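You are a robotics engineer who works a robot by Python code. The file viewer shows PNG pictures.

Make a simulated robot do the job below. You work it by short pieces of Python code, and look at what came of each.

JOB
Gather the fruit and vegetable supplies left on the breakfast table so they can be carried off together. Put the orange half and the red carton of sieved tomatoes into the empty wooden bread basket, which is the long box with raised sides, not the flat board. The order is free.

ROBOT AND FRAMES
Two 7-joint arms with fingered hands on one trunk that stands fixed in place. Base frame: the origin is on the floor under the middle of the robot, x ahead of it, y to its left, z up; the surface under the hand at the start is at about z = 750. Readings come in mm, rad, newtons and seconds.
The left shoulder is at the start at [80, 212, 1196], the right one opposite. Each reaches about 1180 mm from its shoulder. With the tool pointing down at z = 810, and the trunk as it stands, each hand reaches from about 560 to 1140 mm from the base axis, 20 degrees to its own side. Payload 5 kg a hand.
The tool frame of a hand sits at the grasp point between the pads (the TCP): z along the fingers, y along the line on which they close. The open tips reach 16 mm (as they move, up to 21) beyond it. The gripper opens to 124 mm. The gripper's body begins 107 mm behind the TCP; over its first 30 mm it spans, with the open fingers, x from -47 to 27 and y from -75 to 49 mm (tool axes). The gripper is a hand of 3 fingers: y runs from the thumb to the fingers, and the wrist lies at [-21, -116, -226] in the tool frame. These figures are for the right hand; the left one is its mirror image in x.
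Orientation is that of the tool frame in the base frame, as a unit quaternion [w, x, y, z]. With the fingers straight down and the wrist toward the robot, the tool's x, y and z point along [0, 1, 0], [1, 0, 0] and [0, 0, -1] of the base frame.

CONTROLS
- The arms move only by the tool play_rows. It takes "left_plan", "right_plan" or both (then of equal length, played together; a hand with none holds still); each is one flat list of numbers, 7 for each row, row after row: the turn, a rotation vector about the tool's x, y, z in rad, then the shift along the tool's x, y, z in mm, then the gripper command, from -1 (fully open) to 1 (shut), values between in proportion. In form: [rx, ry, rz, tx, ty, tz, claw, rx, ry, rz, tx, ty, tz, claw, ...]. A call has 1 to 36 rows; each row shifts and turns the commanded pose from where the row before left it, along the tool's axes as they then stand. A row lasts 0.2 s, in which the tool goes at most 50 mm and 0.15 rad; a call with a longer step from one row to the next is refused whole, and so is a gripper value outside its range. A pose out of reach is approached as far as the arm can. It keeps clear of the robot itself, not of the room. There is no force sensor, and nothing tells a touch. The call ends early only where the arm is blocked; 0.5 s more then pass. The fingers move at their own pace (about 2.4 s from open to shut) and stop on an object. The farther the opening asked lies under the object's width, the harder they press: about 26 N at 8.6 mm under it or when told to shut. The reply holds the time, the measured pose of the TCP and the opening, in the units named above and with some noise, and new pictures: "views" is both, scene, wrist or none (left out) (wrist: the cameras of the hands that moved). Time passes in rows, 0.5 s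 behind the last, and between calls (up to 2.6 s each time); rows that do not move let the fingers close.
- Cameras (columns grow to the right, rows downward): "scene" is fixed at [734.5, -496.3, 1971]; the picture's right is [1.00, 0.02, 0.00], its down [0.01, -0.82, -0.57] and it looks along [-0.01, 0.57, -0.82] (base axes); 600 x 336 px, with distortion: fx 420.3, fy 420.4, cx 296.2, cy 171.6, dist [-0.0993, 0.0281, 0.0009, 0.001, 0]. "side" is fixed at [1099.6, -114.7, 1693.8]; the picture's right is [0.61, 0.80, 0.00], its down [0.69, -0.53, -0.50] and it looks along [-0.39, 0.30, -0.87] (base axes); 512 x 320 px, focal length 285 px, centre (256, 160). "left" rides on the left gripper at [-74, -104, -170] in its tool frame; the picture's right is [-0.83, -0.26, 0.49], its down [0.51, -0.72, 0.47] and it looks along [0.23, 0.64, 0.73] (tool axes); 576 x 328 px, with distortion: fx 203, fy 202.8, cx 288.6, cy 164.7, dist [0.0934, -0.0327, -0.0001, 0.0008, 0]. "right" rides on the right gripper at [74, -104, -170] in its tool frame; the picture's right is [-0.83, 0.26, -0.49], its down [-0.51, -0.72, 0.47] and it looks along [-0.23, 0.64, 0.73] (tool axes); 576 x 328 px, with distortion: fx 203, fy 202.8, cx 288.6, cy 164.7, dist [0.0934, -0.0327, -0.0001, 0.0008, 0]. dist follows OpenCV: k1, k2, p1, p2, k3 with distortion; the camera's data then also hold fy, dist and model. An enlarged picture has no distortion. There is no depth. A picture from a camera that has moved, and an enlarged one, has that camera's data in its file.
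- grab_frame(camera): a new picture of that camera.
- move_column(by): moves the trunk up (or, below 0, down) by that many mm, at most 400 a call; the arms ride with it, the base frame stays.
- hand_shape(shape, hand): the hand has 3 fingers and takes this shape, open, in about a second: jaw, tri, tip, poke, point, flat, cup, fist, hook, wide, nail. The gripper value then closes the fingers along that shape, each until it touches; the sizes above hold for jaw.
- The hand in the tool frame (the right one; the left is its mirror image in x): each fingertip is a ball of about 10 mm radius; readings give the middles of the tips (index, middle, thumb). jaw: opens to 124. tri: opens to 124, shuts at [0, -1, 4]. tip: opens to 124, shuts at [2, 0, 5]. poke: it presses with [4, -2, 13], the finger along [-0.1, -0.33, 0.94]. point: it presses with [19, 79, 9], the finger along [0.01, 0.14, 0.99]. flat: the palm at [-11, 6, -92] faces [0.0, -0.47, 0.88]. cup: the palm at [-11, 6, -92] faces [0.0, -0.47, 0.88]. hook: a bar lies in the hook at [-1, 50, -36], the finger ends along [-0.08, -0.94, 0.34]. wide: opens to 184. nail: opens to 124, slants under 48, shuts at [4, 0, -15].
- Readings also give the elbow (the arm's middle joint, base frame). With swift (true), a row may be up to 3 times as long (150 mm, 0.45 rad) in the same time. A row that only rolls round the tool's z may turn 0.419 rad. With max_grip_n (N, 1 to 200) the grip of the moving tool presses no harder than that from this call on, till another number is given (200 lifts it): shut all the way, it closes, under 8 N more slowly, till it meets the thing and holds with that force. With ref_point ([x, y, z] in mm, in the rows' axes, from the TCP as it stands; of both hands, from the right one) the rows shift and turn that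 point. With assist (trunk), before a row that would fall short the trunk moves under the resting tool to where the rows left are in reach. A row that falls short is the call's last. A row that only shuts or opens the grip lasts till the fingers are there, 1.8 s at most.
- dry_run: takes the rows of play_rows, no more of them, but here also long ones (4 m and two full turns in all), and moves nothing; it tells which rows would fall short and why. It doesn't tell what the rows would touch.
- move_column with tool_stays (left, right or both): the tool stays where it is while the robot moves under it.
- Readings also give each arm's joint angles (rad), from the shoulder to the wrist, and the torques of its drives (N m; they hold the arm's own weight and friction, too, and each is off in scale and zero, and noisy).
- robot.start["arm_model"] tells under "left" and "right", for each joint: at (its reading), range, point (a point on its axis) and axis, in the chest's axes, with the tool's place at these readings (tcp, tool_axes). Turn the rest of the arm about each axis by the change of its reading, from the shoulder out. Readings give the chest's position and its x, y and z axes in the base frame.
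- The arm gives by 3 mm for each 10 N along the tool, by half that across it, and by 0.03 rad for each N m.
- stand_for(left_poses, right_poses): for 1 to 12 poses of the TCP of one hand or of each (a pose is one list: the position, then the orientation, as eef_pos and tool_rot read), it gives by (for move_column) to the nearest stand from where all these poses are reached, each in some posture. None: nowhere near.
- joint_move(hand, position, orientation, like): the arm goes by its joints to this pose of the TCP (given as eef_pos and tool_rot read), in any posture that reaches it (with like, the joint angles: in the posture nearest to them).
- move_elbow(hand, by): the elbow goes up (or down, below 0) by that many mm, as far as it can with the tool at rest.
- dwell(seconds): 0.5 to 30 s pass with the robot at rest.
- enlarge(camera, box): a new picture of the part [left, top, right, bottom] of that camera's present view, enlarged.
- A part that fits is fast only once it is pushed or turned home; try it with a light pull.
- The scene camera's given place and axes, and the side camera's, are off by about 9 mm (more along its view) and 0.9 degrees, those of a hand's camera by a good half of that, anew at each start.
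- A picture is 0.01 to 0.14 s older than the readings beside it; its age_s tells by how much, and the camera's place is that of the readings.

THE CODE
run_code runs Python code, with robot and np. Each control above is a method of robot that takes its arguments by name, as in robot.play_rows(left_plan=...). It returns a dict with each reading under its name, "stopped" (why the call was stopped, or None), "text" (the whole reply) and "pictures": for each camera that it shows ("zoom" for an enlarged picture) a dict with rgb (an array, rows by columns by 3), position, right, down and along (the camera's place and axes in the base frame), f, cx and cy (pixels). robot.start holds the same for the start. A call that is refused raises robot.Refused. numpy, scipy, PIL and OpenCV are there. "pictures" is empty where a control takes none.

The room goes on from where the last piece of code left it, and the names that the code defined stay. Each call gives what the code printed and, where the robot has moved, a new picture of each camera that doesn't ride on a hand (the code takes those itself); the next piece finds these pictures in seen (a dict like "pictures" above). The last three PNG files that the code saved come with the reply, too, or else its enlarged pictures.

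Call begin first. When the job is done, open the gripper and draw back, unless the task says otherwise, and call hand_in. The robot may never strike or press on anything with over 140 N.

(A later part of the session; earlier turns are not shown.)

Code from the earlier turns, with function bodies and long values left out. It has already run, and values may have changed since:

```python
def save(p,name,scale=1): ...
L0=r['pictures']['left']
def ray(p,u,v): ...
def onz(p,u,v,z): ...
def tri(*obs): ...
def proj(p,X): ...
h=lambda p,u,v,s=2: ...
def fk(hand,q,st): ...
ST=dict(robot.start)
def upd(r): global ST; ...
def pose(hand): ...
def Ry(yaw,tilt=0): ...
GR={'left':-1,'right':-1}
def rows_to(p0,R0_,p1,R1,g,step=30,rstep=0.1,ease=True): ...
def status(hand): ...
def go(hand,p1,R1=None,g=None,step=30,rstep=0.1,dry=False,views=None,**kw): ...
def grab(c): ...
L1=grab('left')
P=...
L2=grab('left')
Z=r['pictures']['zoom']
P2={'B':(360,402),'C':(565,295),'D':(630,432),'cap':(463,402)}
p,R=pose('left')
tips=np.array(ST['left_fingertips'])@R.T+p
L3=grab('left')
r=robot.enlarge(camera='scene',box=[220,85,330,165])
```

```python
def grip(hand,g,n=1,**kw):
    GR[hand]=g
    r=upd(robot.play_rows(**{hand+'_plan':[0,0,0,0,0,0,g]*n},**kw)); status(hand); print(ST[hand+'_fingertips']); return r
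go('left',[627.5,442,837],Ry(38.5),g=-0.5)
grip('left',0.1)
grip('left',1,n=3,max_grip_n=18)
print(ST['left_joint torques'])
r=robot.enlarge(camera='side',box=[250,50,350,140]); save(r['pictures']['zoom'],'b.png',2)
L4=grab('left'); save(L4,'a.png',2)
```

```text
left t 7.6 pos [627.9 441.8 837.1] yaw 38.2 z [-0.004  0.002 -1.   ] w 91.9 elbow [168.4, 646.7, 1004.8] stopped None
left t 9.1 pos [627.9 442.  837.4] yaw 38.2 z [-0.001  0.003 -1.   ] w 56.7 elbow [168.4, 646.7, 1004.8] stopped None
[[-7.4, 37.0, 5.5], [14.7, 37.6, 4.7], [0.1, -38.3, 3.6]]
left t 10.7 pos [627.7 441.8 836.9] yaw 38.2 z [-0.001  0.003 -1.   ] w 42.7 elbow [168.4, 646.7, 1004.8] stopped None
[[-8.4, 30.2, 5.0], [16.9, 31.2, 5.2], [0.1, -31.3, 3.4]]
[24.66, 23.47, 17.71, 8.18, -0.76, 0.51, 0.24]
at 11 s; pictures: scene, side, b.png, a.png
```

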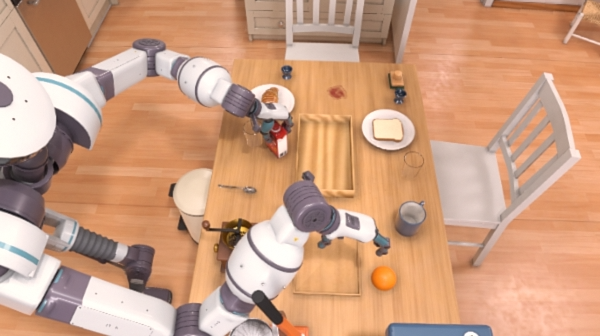

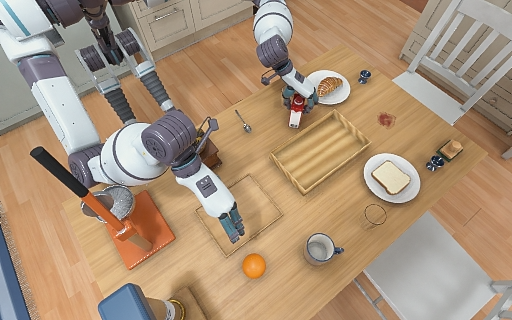

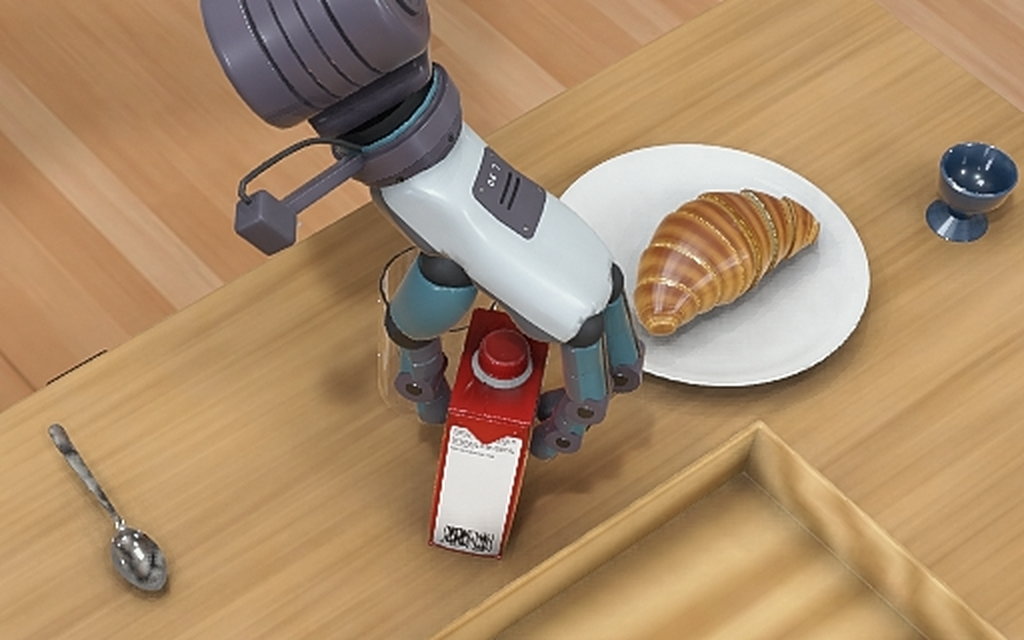

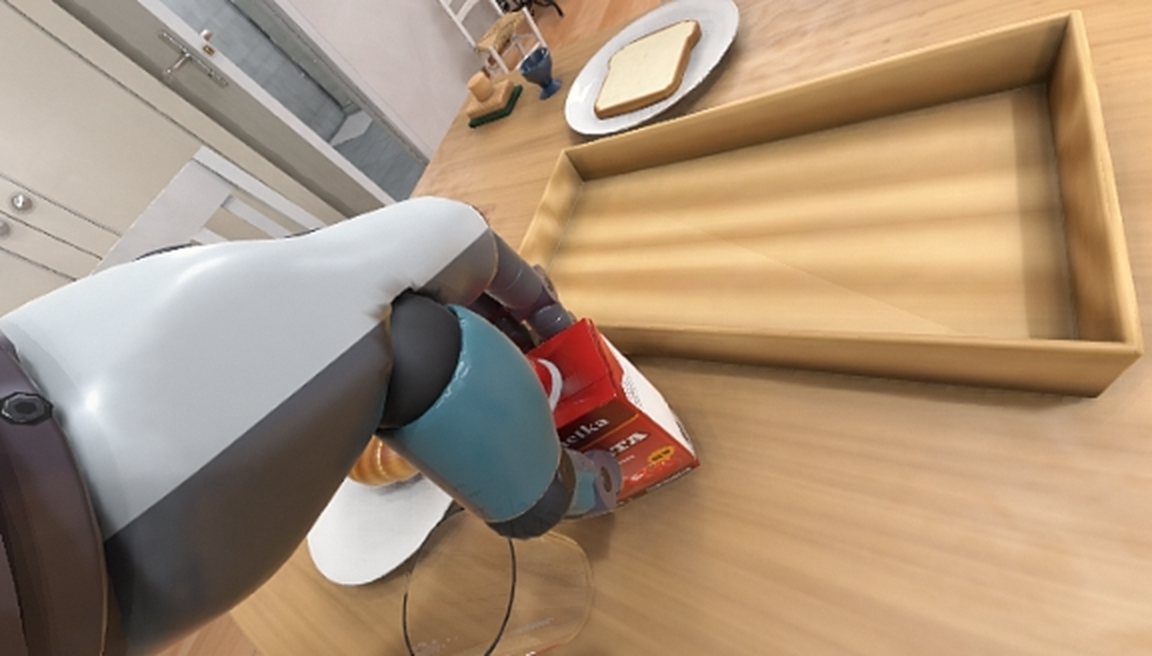

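```python
go('left',[627.7,442,857],Ry(38.3),step=8)
go('left',[627.7,442,925],Ry(38.3),step=18)
print(ST['left_joint torques'])
r=robot.enlarge(camera='side',box=[250,40,350,130]); save(r['pictures']['zoom'],'b.png',2)
L5=grab('left'); save(L5,'a.png',2)
print('floor fr',tri(h(L1,996,252),h(L2,1013,204),h(L4,1046,83),h(L0,855,118)))
print('floor fl',tri(h(L1,646,267),h(L2,628,240),h(L4,582,180)))
print('outer nr bottom',tri(h(L1,1009,477),h(L2,1033,459),h(L4,1095,397)))
print('rim nr',tri(h(L1,1029,461),h(L2,1056,437),h(L4,1143,350),h(L0,1008,161)))
print('rim fr',tri(h(L1,1015,220),h(L2,1037,162),h(L4,1080,10),h(L0,855,88)))
```

```text
left t 12.2 pos [628.7 440.8 857.1] yaw 38.7 z [-0.003 -0.001 -1.   ] w 41.2 elbow [172.8, 644.5, 1012.3] stopped None
left t 13.6 pos [627.4 442.8 925.5] yaw 38.2 z [-0.001 -0.002 -1.   ] w 41.4 elbow [184.2, 649.6, 1033.3] stopped None
[28.07, 24.33, 18.71, 5.29, -1.63, 0.68, 0.14]
floor fr (array([896.3, 250.7, 753. ]), [1.9, 1.9, 0.9, 4.0])
floor fl (array([902. , 586. , 750.9]), [2.0, 2.1, 0.7])
outer nr bottom (array([701. , 248.5, 753.1]), [1.2, 0.9, 0.4])
rim nr (array([703.2, 246.1, 791. ]), [1.3, 0.3, 1.1, 2.5])
rim fr (array([901.6, 245.7, 789.9]), [1.2, 1.2, 1.2, 2.9])
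at 14 s; pictures: scene, side, b.png, a.png
```

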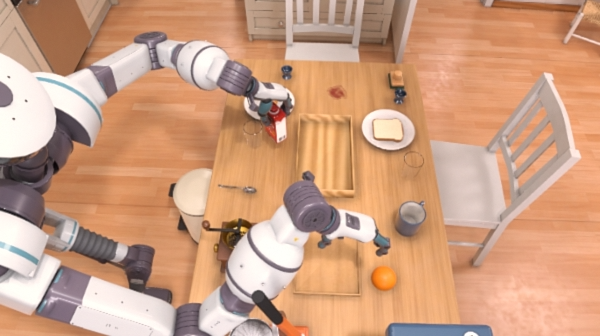

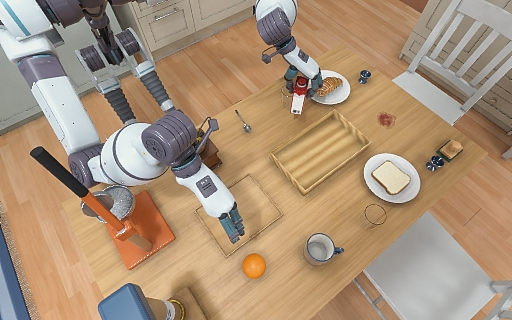

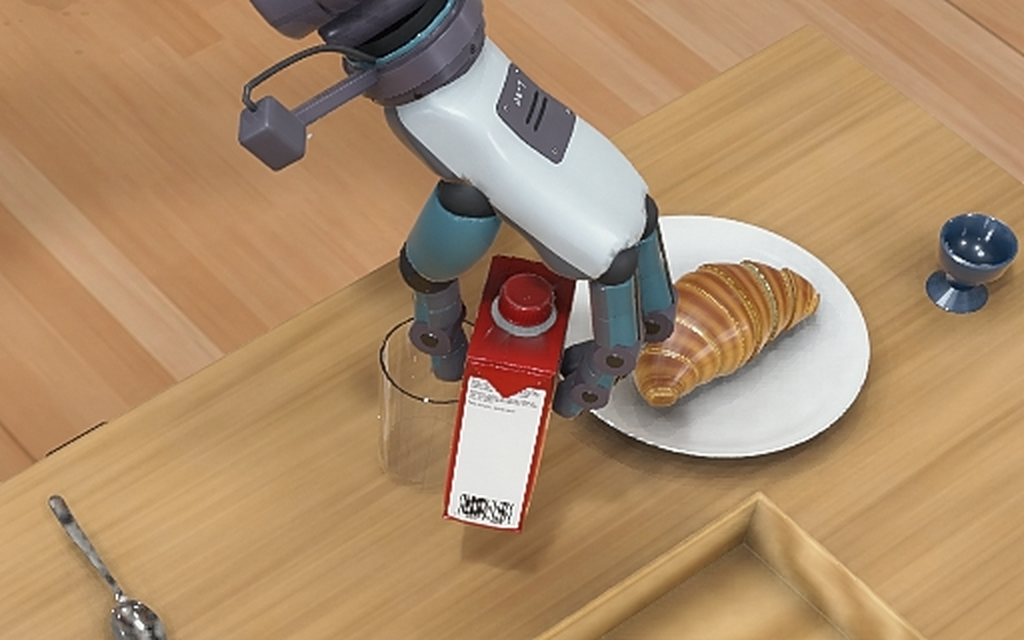

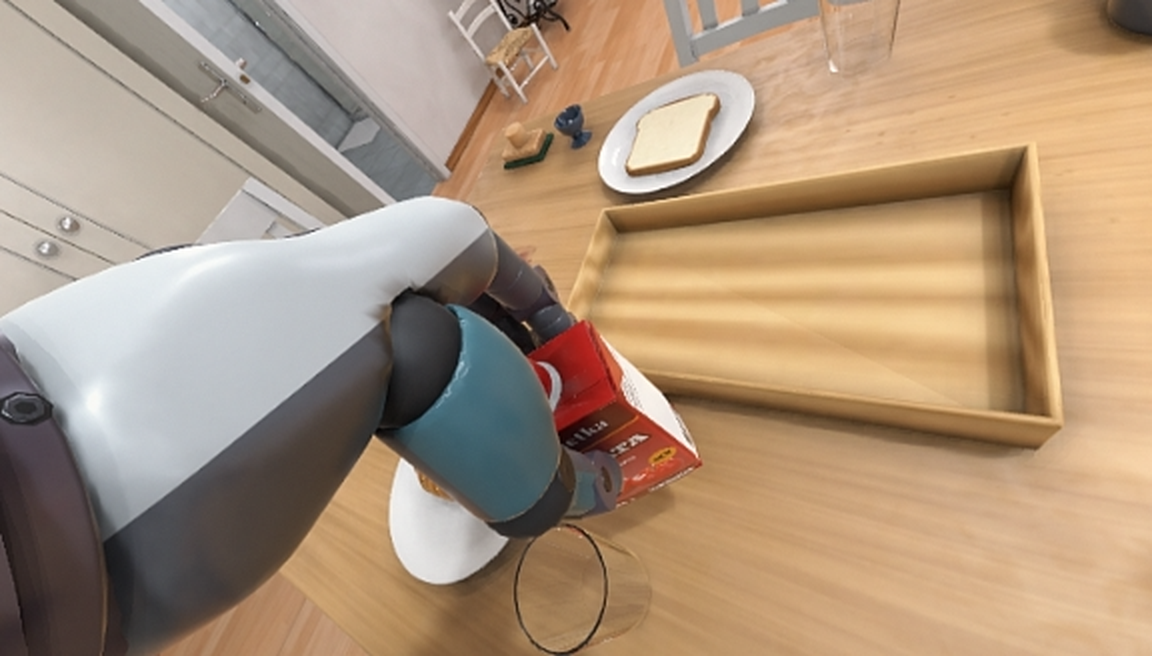

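```python
go('left',[800,495,925],Ry(20),step=22)
go('left',[800,495,852],Ry(20),step=14)
print(ST['left_joint torques'])
r=robot.enlarge(camera='side',box=[270,70,390,180]); save(r['pictures']['zoom'],'b.png',2)
L6=grab('left'); save(L6,'a.png',2)
```

```text
left t 16.2 pos [800.  493.1 925.3] yaw 19.8 z [-0.004 -0.002 -1.   ] w 40.5 elbow [285.0, 601.7, 1002.2] stopped None
left t 18.3 pos [801.5 498.2 851.7] yaw 19.9 z [ 0.005  0.004 -1.   ] w 40.5 elbow [265.6, 597.8, 982.6] stopped None
[37.59, 23.6, 21.06, 9.96, -0.94, 1.7, 0.06]
at 18 s; pictures: scene, side, b.png, a.png
```

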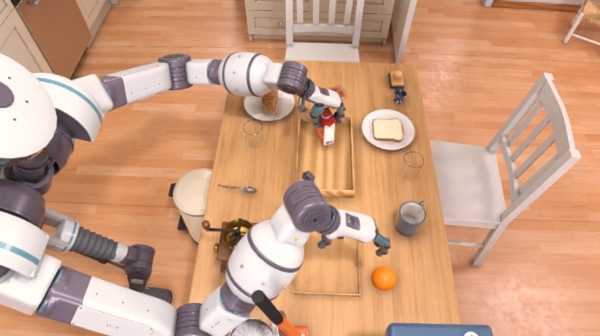

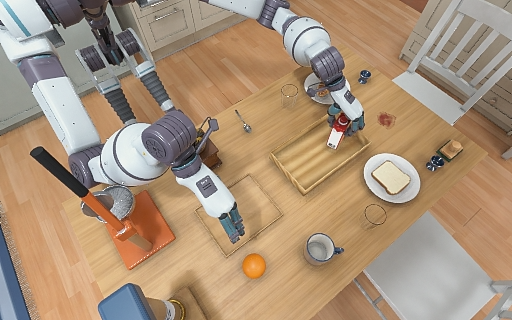

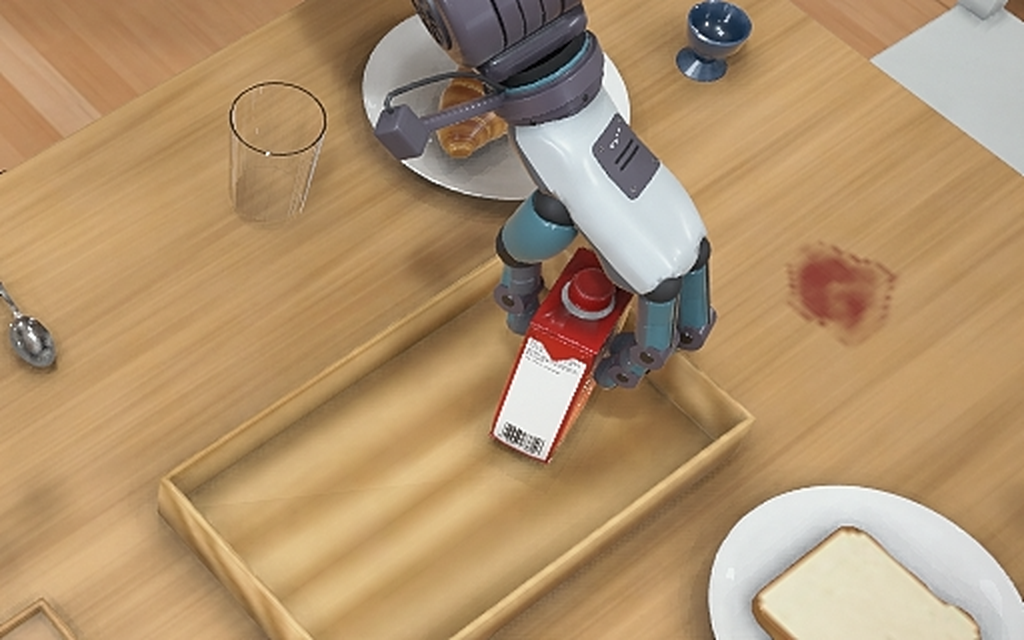

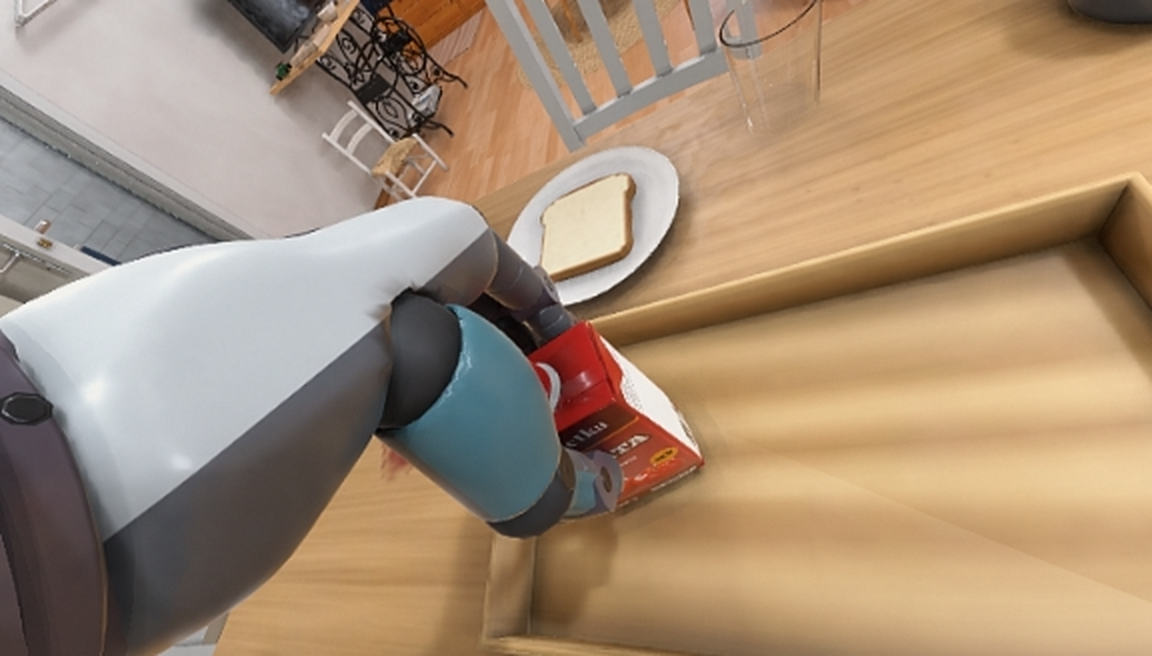

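```python
def nudge(hand,d,**kw):
    p,R=pose(hand)
    r=upd(robot.play_rows(**{hand+'_plan':[0,0,0]+[float(x) for x in R.T@np.array(d,float)]+[GR[hand]]},**kw))
    p,R=pose(hand); print(p.round(1),R[:,2].round(3),ST[hand+'_grip_width'],ST[hand+'_joint torques'],ST['stopped']); return r
for i in range(4): nudge('left',[0,0,-2.5])
L7=grab('left'); save(L7,'a.png',2)
r=robot.enlarge(camera='side',box=[300,95,380,165]); save(r['pictures']['zoom'],'b.png',2)
```

```text
[801.9 498.6 850.1] [ 0.005  0.004 -1.   ] 40.5 [37.64, 22.32, 21.73, 9.99, -0.89, 1.78, 0.24] None
[801.1 497.6 847.3] [ 0.005  0.004 -1.   ] 40.5 [38.8, 22.65, 20.7, 9.53, -1.1, 1.59, 0.15] None
[801.3 497.2 844.9] [ 0.005  0.004 -1.   ] 40.5 [38.51, 22.44, 21.63, 10.92, -1.04, 1.51, 0.3] None
[801.3 497.2 842.8] [ 0.005  0.004 -1.   ] 40.4 [38.02, 20.68, 19.72, 10.03, -0.93, 1.55, 0.15] None
at 21 s; pictures: scene, side, a.png, b.png
```

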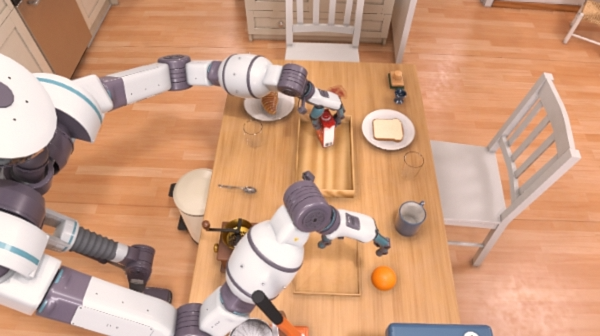

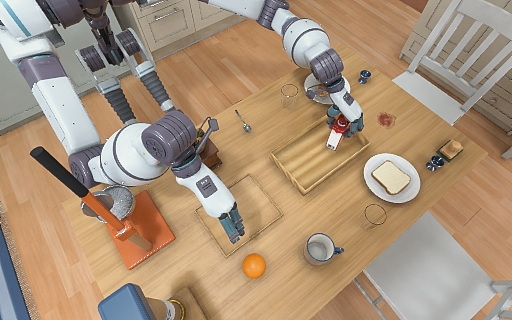

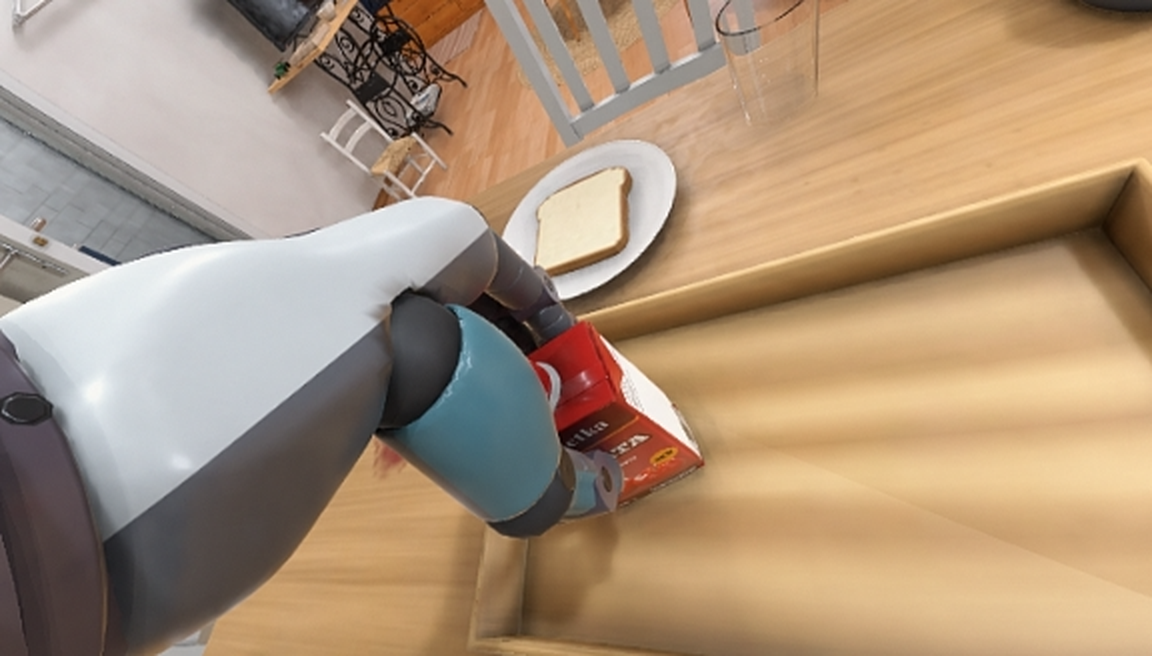

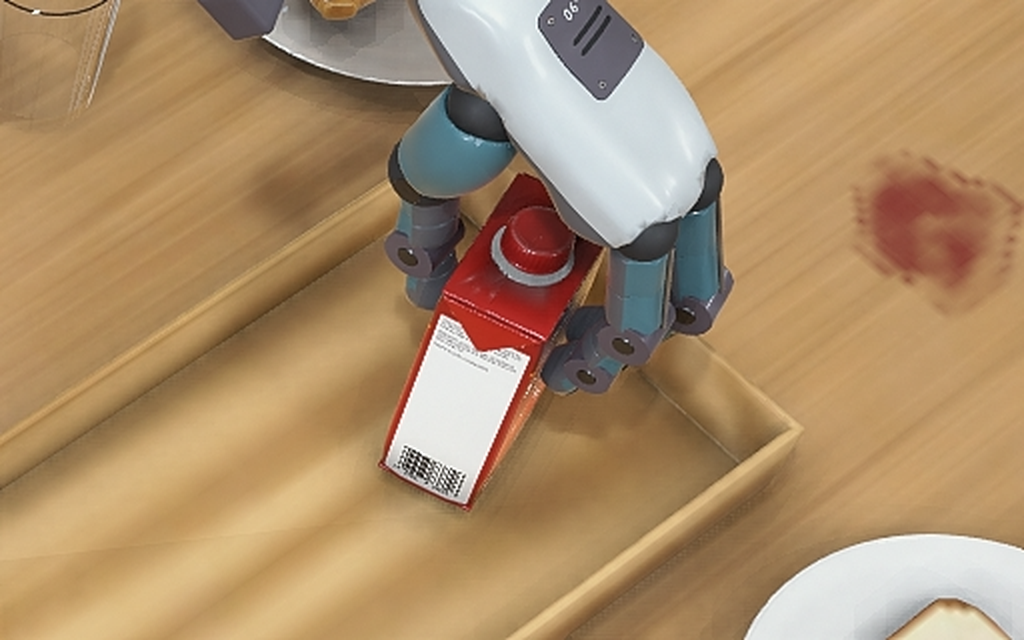

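```python
for i in range(2): nudge('left',[0,0,-2])
L8=grab('left'); save(L8,'a.png',2)
r=robot.enlarge(camera='side',box=[300,95,380,165]); save(r['pictures']['zoom'],'b.png',2)
```

```text
[801.7 497.1 842.6] [ 0.005  0.004 -1.   ] 40.4 [35.31, 22.32, 18.57, 8.66, -0.97, 1.39, 0.18] None
[801.6 497.7 841.3] [ 0.005  0.004 -1.   ] 40.8 [31.9, 22.07, 17.66, 7.44, -0.89, 0.8, 0.04] None
at 22 s; pictures: scene, side, a.png, b.png
```

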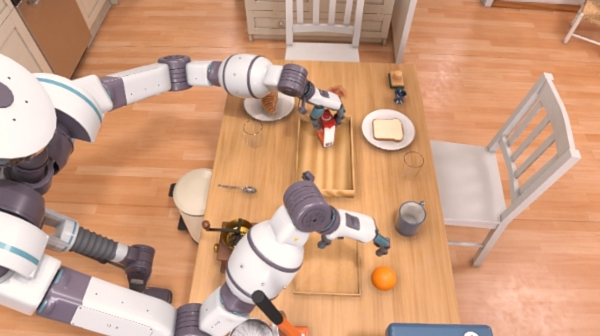

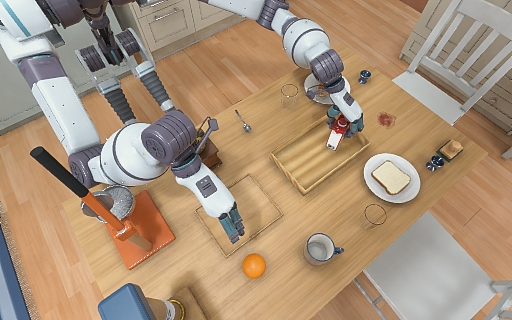

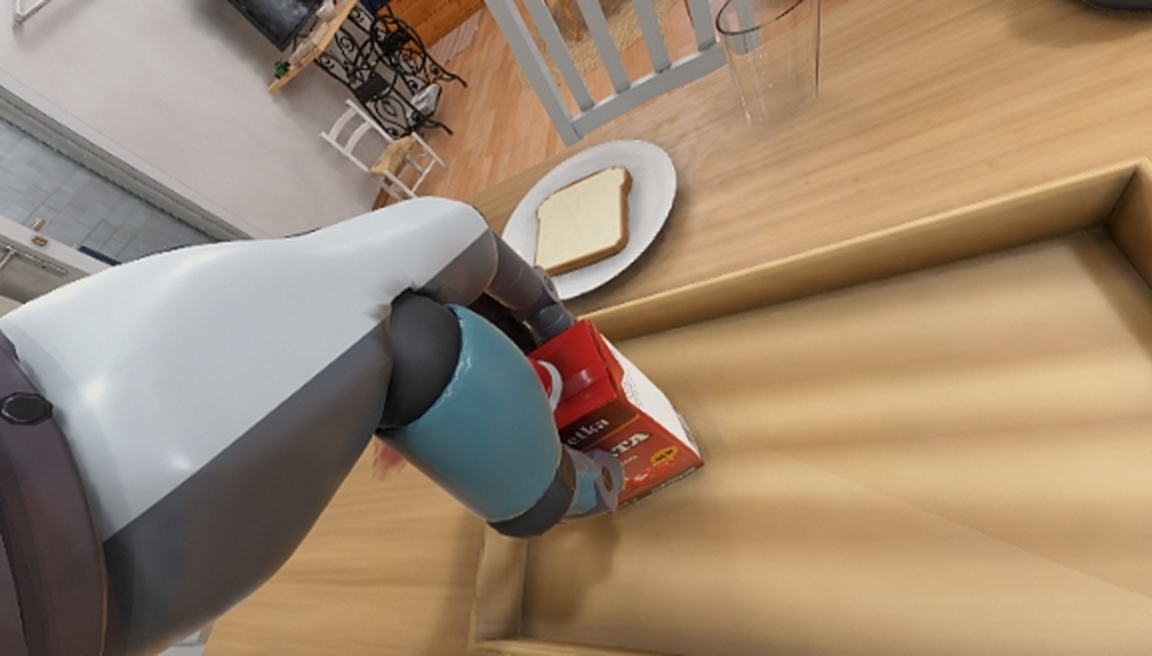

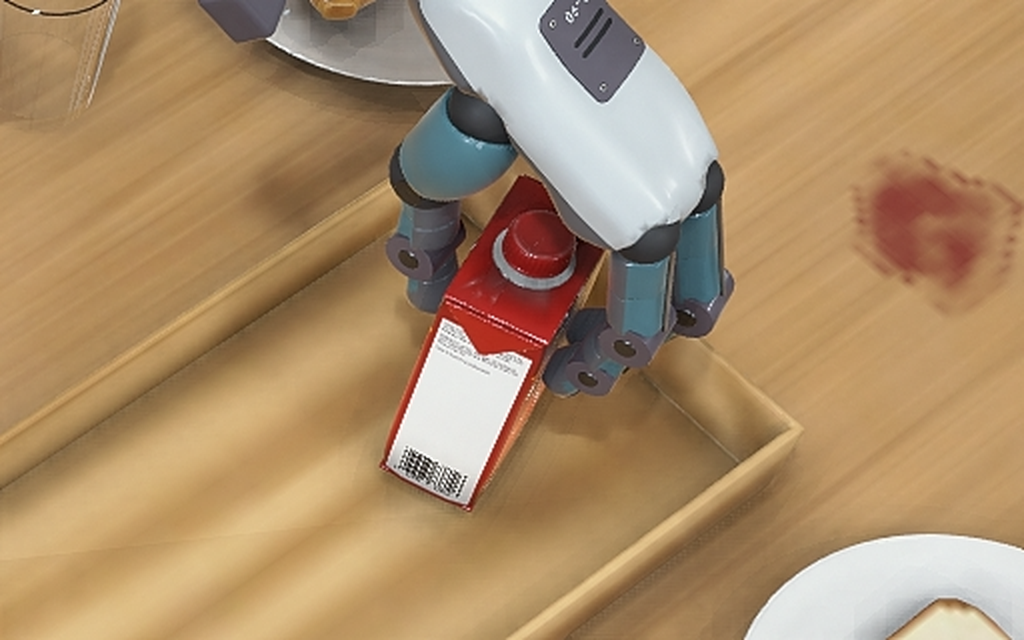

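```python
grip('left',0.15)
grip('left',-0.5)
p,R=pose('left')
go('left',[p[0],p[1],1000],R,step=20)
L9=grab('left'); save(L9,'a.png',2)
go('right',[640,-60,1150],Ry(0),dry=True)
```

```text
left t 23.7 pos [800.5 497.9 839.5] yaw 19.9 z [ 0.006  0.005 -1.   ] w 52.1 elbow [264.3, 597.6, 978.6] stopped None
[[-9.0, 35.6, 4.8], [15.2, 36.1, 4.7], [0.1, -37.0, 4.3]]
left t 25.6 pos [800.8 496.8 838.2] yaw 19.9 z [ 0.006  0.005 -1.   ] w 91.8 elbow [264.4, 595.7, 977.9] stopped None
[[-9.5, 56.1, 4.4], [14.5, 56.2, 5.3], [0.4, -56.8, 4.1]]
left t 27.9 pos [800.3 498.  999.6] yaw 19.9 z [ 0.006  0.005 -1.   ] w 91.9 elbow [307.2, 601.9, 1027.6] stopped None
every row is in reach
right fingertips at the last pose, as now bent (base frame): [[711.0, -51.0, 1146.0], [712.0, -76.0, 1145.0], [568.0, -60.0, 1148.0]]
at 28 s; pictures: scene, side, a.png
```

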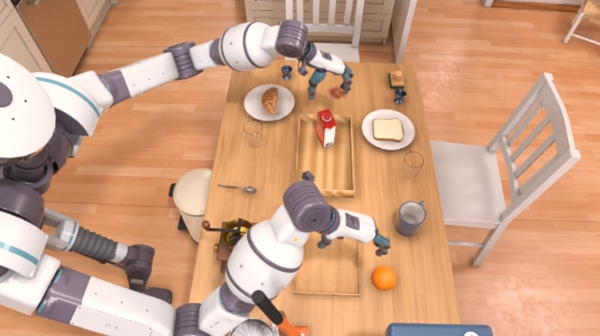

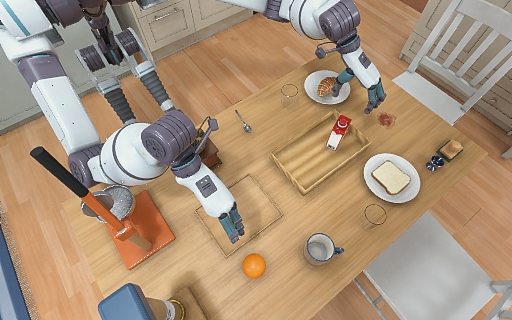

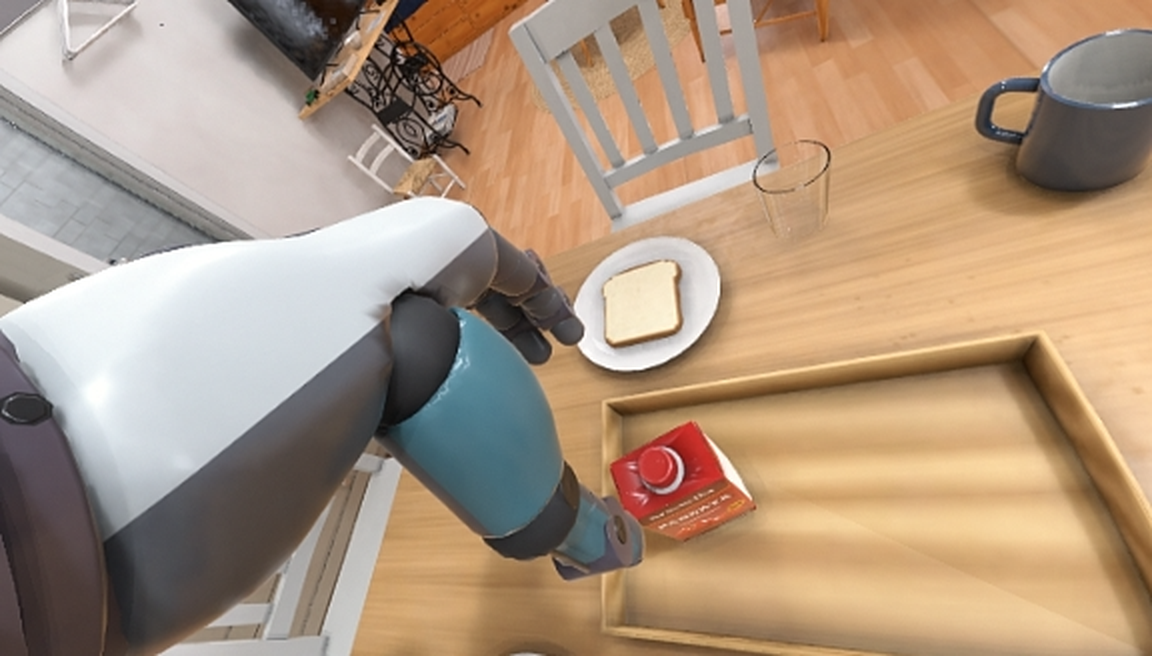

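```python
r=robot.enlarge(camera='right',box=[200,150,300,230]); save(r['pictures']['zoom'],'b.png',1.5)
go('right',[810,-38,1010],Ry(0),step=20)
print(fk('right',ST['right_joint angles'],ST)[3:].round())
go('right',[750,-42,1030],Ry(0),step=20)
print(fk('right',ST['right_joint angles'],ST)[3:].round())
R1=grab('right'); save(R1,'a.png',2)
```

```text
right t 29.0 pos [ 809.6  -39.2 1011.1] yaw -0.1 z [ 0.001 -0.001 -1.   ] w 123.8 elbow [472.9, -301.3, 938.3] stopped None
[[ 474. -302.  937.]
 [ 566. -227. 1022.]
 [ 693.  -60. 1236.]
 [ 726.  -60. 1192.]
 [ 810.  -38. 1011.]]
right t 30.5 pos [ 750.4  -40.6 1029.1] yaw -0.1 z [ 0.001 -0.001 -1.   ] w 123.8 elbow [470.0, -311.8, 928.6] stopped None
[[ 465. -310.  927.]
 [ 542. -232. 1024.]
 [ 633.  -63. 1255.]
 [ 666.  -63. 1211.]
 [ 750.  -41. 1029.]]
at 30 s; pictures: scene, side, b.png, a.png
```

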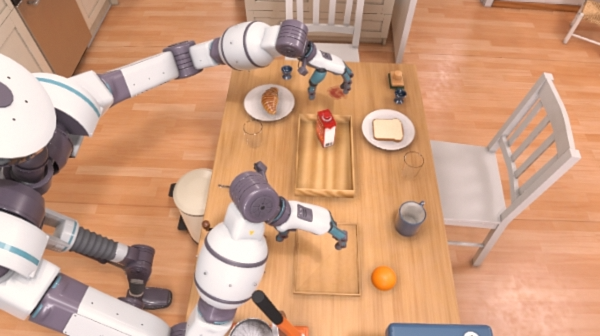

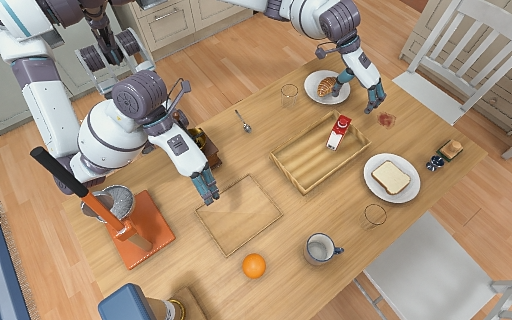

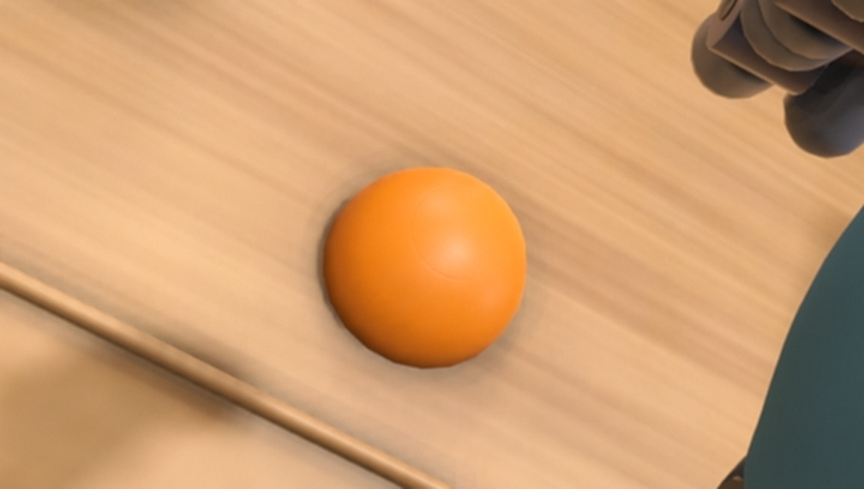

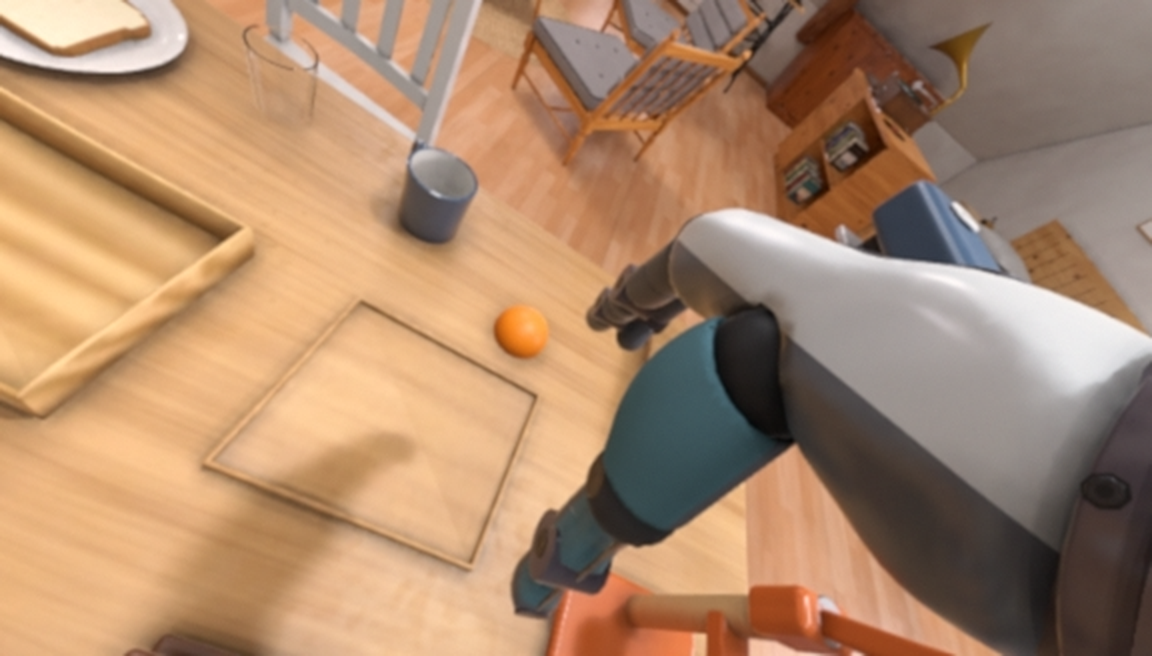

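```python
r=robot.enlarge(camera='side',box=[10,90,250,290]); Zd3=r['pictures']['zoom']; save(Zd3,'a.png',2)
r=robot.enlarge(camera='scene',box=[170,200,370,336]); Zs3=r['pictures']['zoom']; save(Zs3,'b.png',2)
print(ST['right_joint angles'],ST['right_joint torques'],ST['chest position'])
```

```text
[1.429, 0.246, -0.553, 1.95, 0.377, -2.014, 0.675] [42.32, -3.49, 9.63, 7.38, -0.18, 1.57, -1.06] [62.3, -0.3, 1205.1]
at 30 s; pictures: a.png, b.png
```

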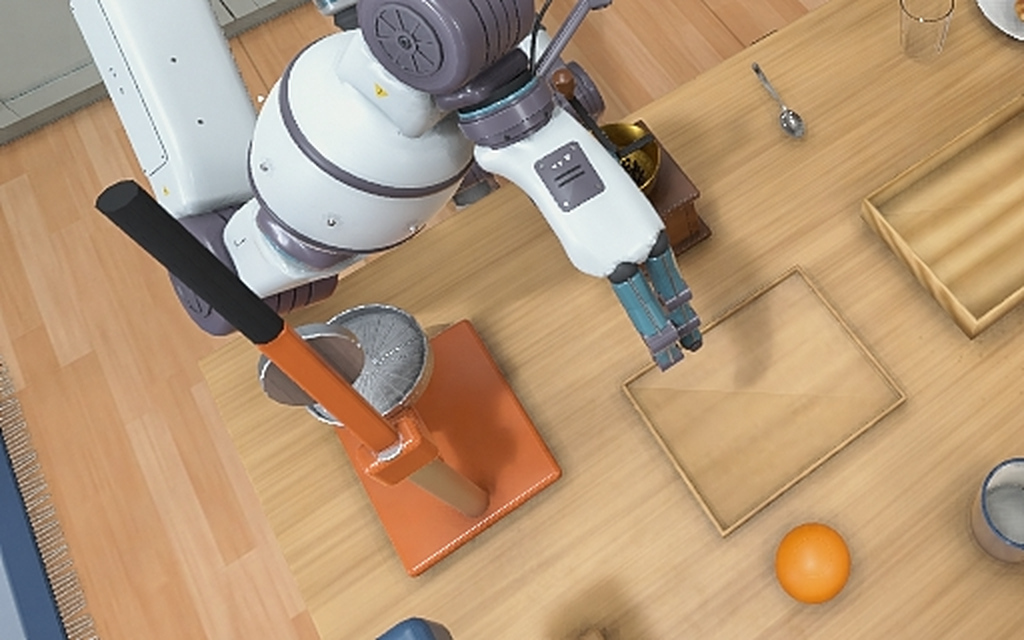

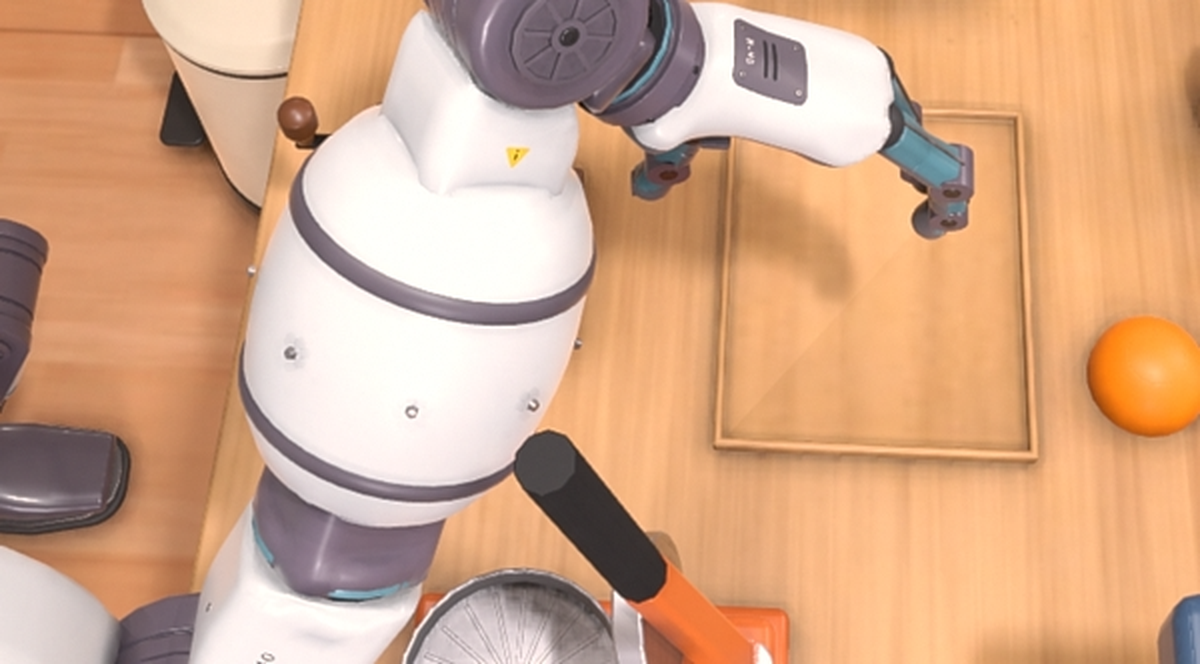

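```python
go('right',[630,-50,1030],Ry(0,10),dry=True)
for x,t in [(725,3),(695,6),(665,9),(635,10)]:
    go('right',[x,-45,1025],Ry(0,t),step=15)
    F=fk('right',ST['right_joint angles'],ST); print(F[3:6].round().tolist(),ST['right_joint angles'])
    if ST['right_elbow'][0]>475 or ST['stopped']: break
```

```text
every row is in reach
right fingertips at the last pose, as now bent (base frame): [[701.0, -41.0, 1038.0], [702.0, -66.0, 1037.0], [560.0, -51.0, 1016.0]]
right t 31.5 pos [ 725.7  -46.  1024.1] yaw -0.0 z [ 0.052  0.001 -0.999] w 123.8 elbow [450.2, -325.0, 913.6] stopped None
[[452.0, -325.0, 915.0], [522.0, -242.0, 1013.0], [597.0, -67.0, 1245.0]] [1.386, 0.279, -0.565, 2.053, 0.356, -2.014, 0.705]
right t 32.8 pos [ 694.5  -44.7 1025.4] yaw -0.2 z [ 0.099  0.003 -0.995] w 123.8 elbow [444.1, -346.2, 916.5] stopped None
[[445.0, -350.0, 916.0], [504.0, -259.0, 1013.0], [557.0, -66.0, 1238.0]] [1.382, 0.337, -0.62, 2.154, 0.375, -2.016, 0.791]
right t 33.9 pos [ 666.6  -44.1 1024.4] yaw 0.5 z [ 0.161  0.004 -0.987] w 123.8 elbow [436.1, -372.4, 917.3] stopped None
[[437.0, -372.0, 917.0], [486.0, -272.0, 1012.0], [515.0, -67.0, 1229.0]] [1.375, 0.387, -0.67, 2.257, 0.367, -2.007, 0.859]
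right t 35.1 pos [ 634.1  -47.9 1026.1] yaw -0.2 z [ 0.175 -0.003 -0.985] w 123.8 elbow [444.5, -415.4, 954.3] stopped None
[[443.0, -415.0, 956.0], [479.0, -301.0, 1040.0], [481.0, -66.0, 1227.0]] [1.459, 0.492, -0.796, 2.339, 0.461, -2.009, 1.037]
at 35 s; pictures: scene, side
```

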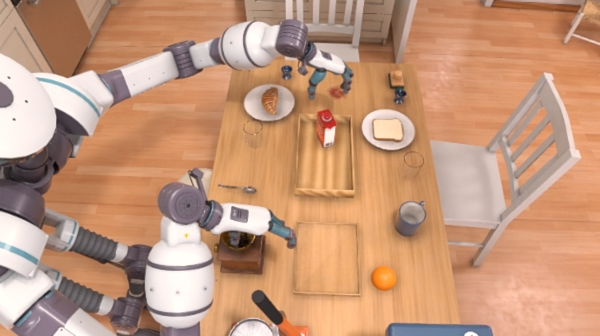

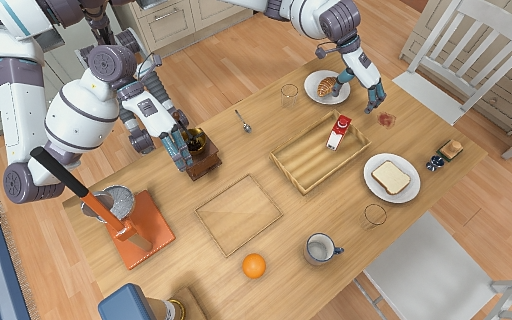

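```python
go('left',[975,-30,900],Ry(-45),dry=True)
go('left',[880,250,1000],Ry(-10),step=35)
print(fk('left',ST['left_joint angles'],ST)[3:6].round().tolist(),ST['left_joint angles'])
La=grab('left'); save(La,'a.png',2)
go('left',[940,70,950],Ry(-35),step=30)
print(fk('left',ST['left_joint angles'],ST)[3:6].round().tolist(),ST['left_joint angles'])
Lb=grab('left'); save(Lb,'b.png',2)
```

```text
every row is in reach
left fingertips at the last pose, as now bent (base frame): [[1010.0, -76.0, 897.0], [1027.0, -59.0, 897.0], [936.0, 10.0, 898.0]]
left t 37.5 pos [ 881.2  252.3 1001.2] yaw -9.4 z [-0.003  0.    -1.   ] w 91.9 elbow [433.8, 480.7, 1015.4] stopped None
[[432.0, 483.0, 1015.0], [557.0, 436.0, 1073.0], [770.0, 292.0, 1227.0]] [1.548, 0.644, -0.625, 1.59, 0.822, -1.515, 0.365]
left t 39.6 pos [937.4  65.5 951.6] yaw -35.6 z [-0.001  0.002 -1.   ] w 91.9 elbow [501.3, 359.8, 1013.8] stopped None
[[499.0, 358.0, 1015.0], [629.0, 304.0, 1054.0], [856.0, 151.0, 1178.0]] [1.634, 0.36, -0.742, 1.29, 0.929, -1.354, -0.023]
at 40 s; pictures: scene, side, a.png, b.png
```

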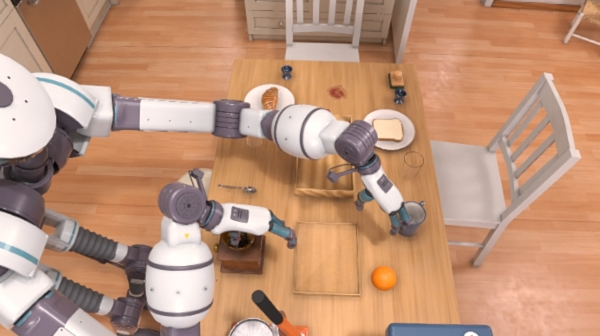

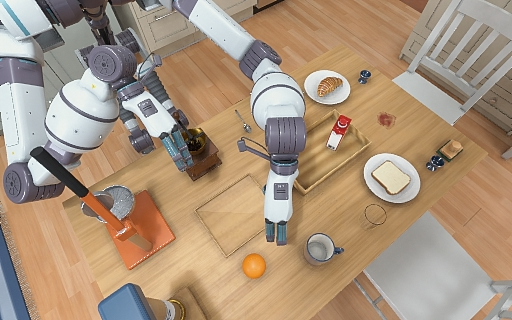

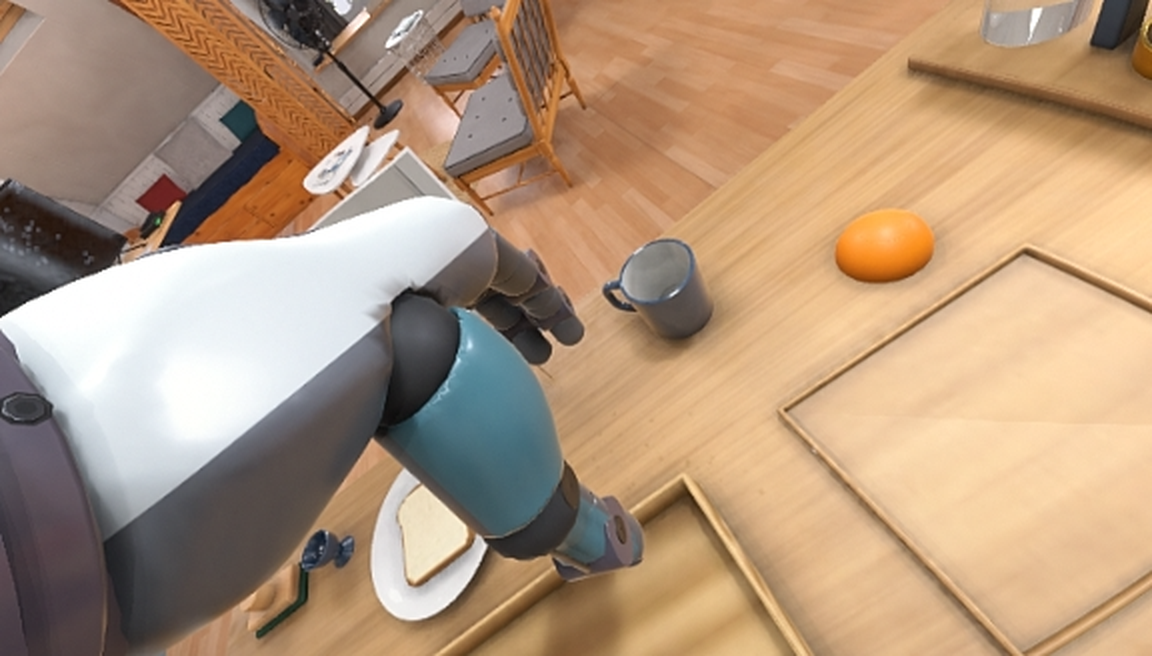

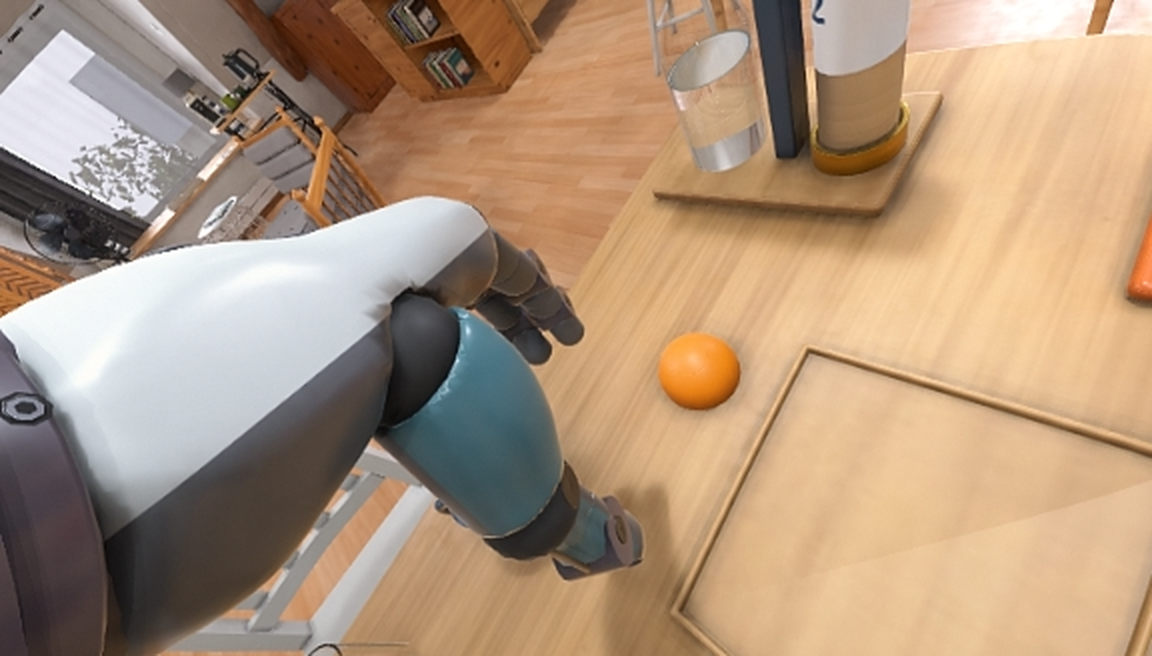

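```python
def zoom_at(cam,pic,X,w=110,hh=None):
    u,v=proj(pic,X)[0]; hh=hh or w*0.6
    return robot.enlarge(camera=cam,box=[int(u-w/2),int(v-hh/2),int(u+w/2),int(v+hh/2)])['pictures']['zoom']
O=np.array([977,-30,765.])
Zb=zoom_at('left',Lb,O)
go('left',[950,30,860],Ry(-42),g=-1,step=20)
print(fk('left',ST['left_joint angles'],ST)[3:6].round().tolist(),ST['left_joint angles'])
Lc=grab('left'); save(Lc,'a.png',2)
Zc=zoom_at('left',Lc,O,140); save(Zc,'b.png',2); save(Zb,'c.png',2)
```

```text
left t 41.3 pos [951.6  32.  858.4] yaw -41.7 z [ 0.008 -0.007 -1.   ] w 119.1 elbow [495.8, 331.2, 982.6] stopped None
[[495.0, 329.0, 982.0], [631.0, 277.0, 999.0], [877.0, 127.0, 1082.0]] [1.576, 0.298, -0.78, 1.162, 0.955, -1.208, -0.188]
at 41 s; pictures: scene, side, a.png, b.png, c.png
```

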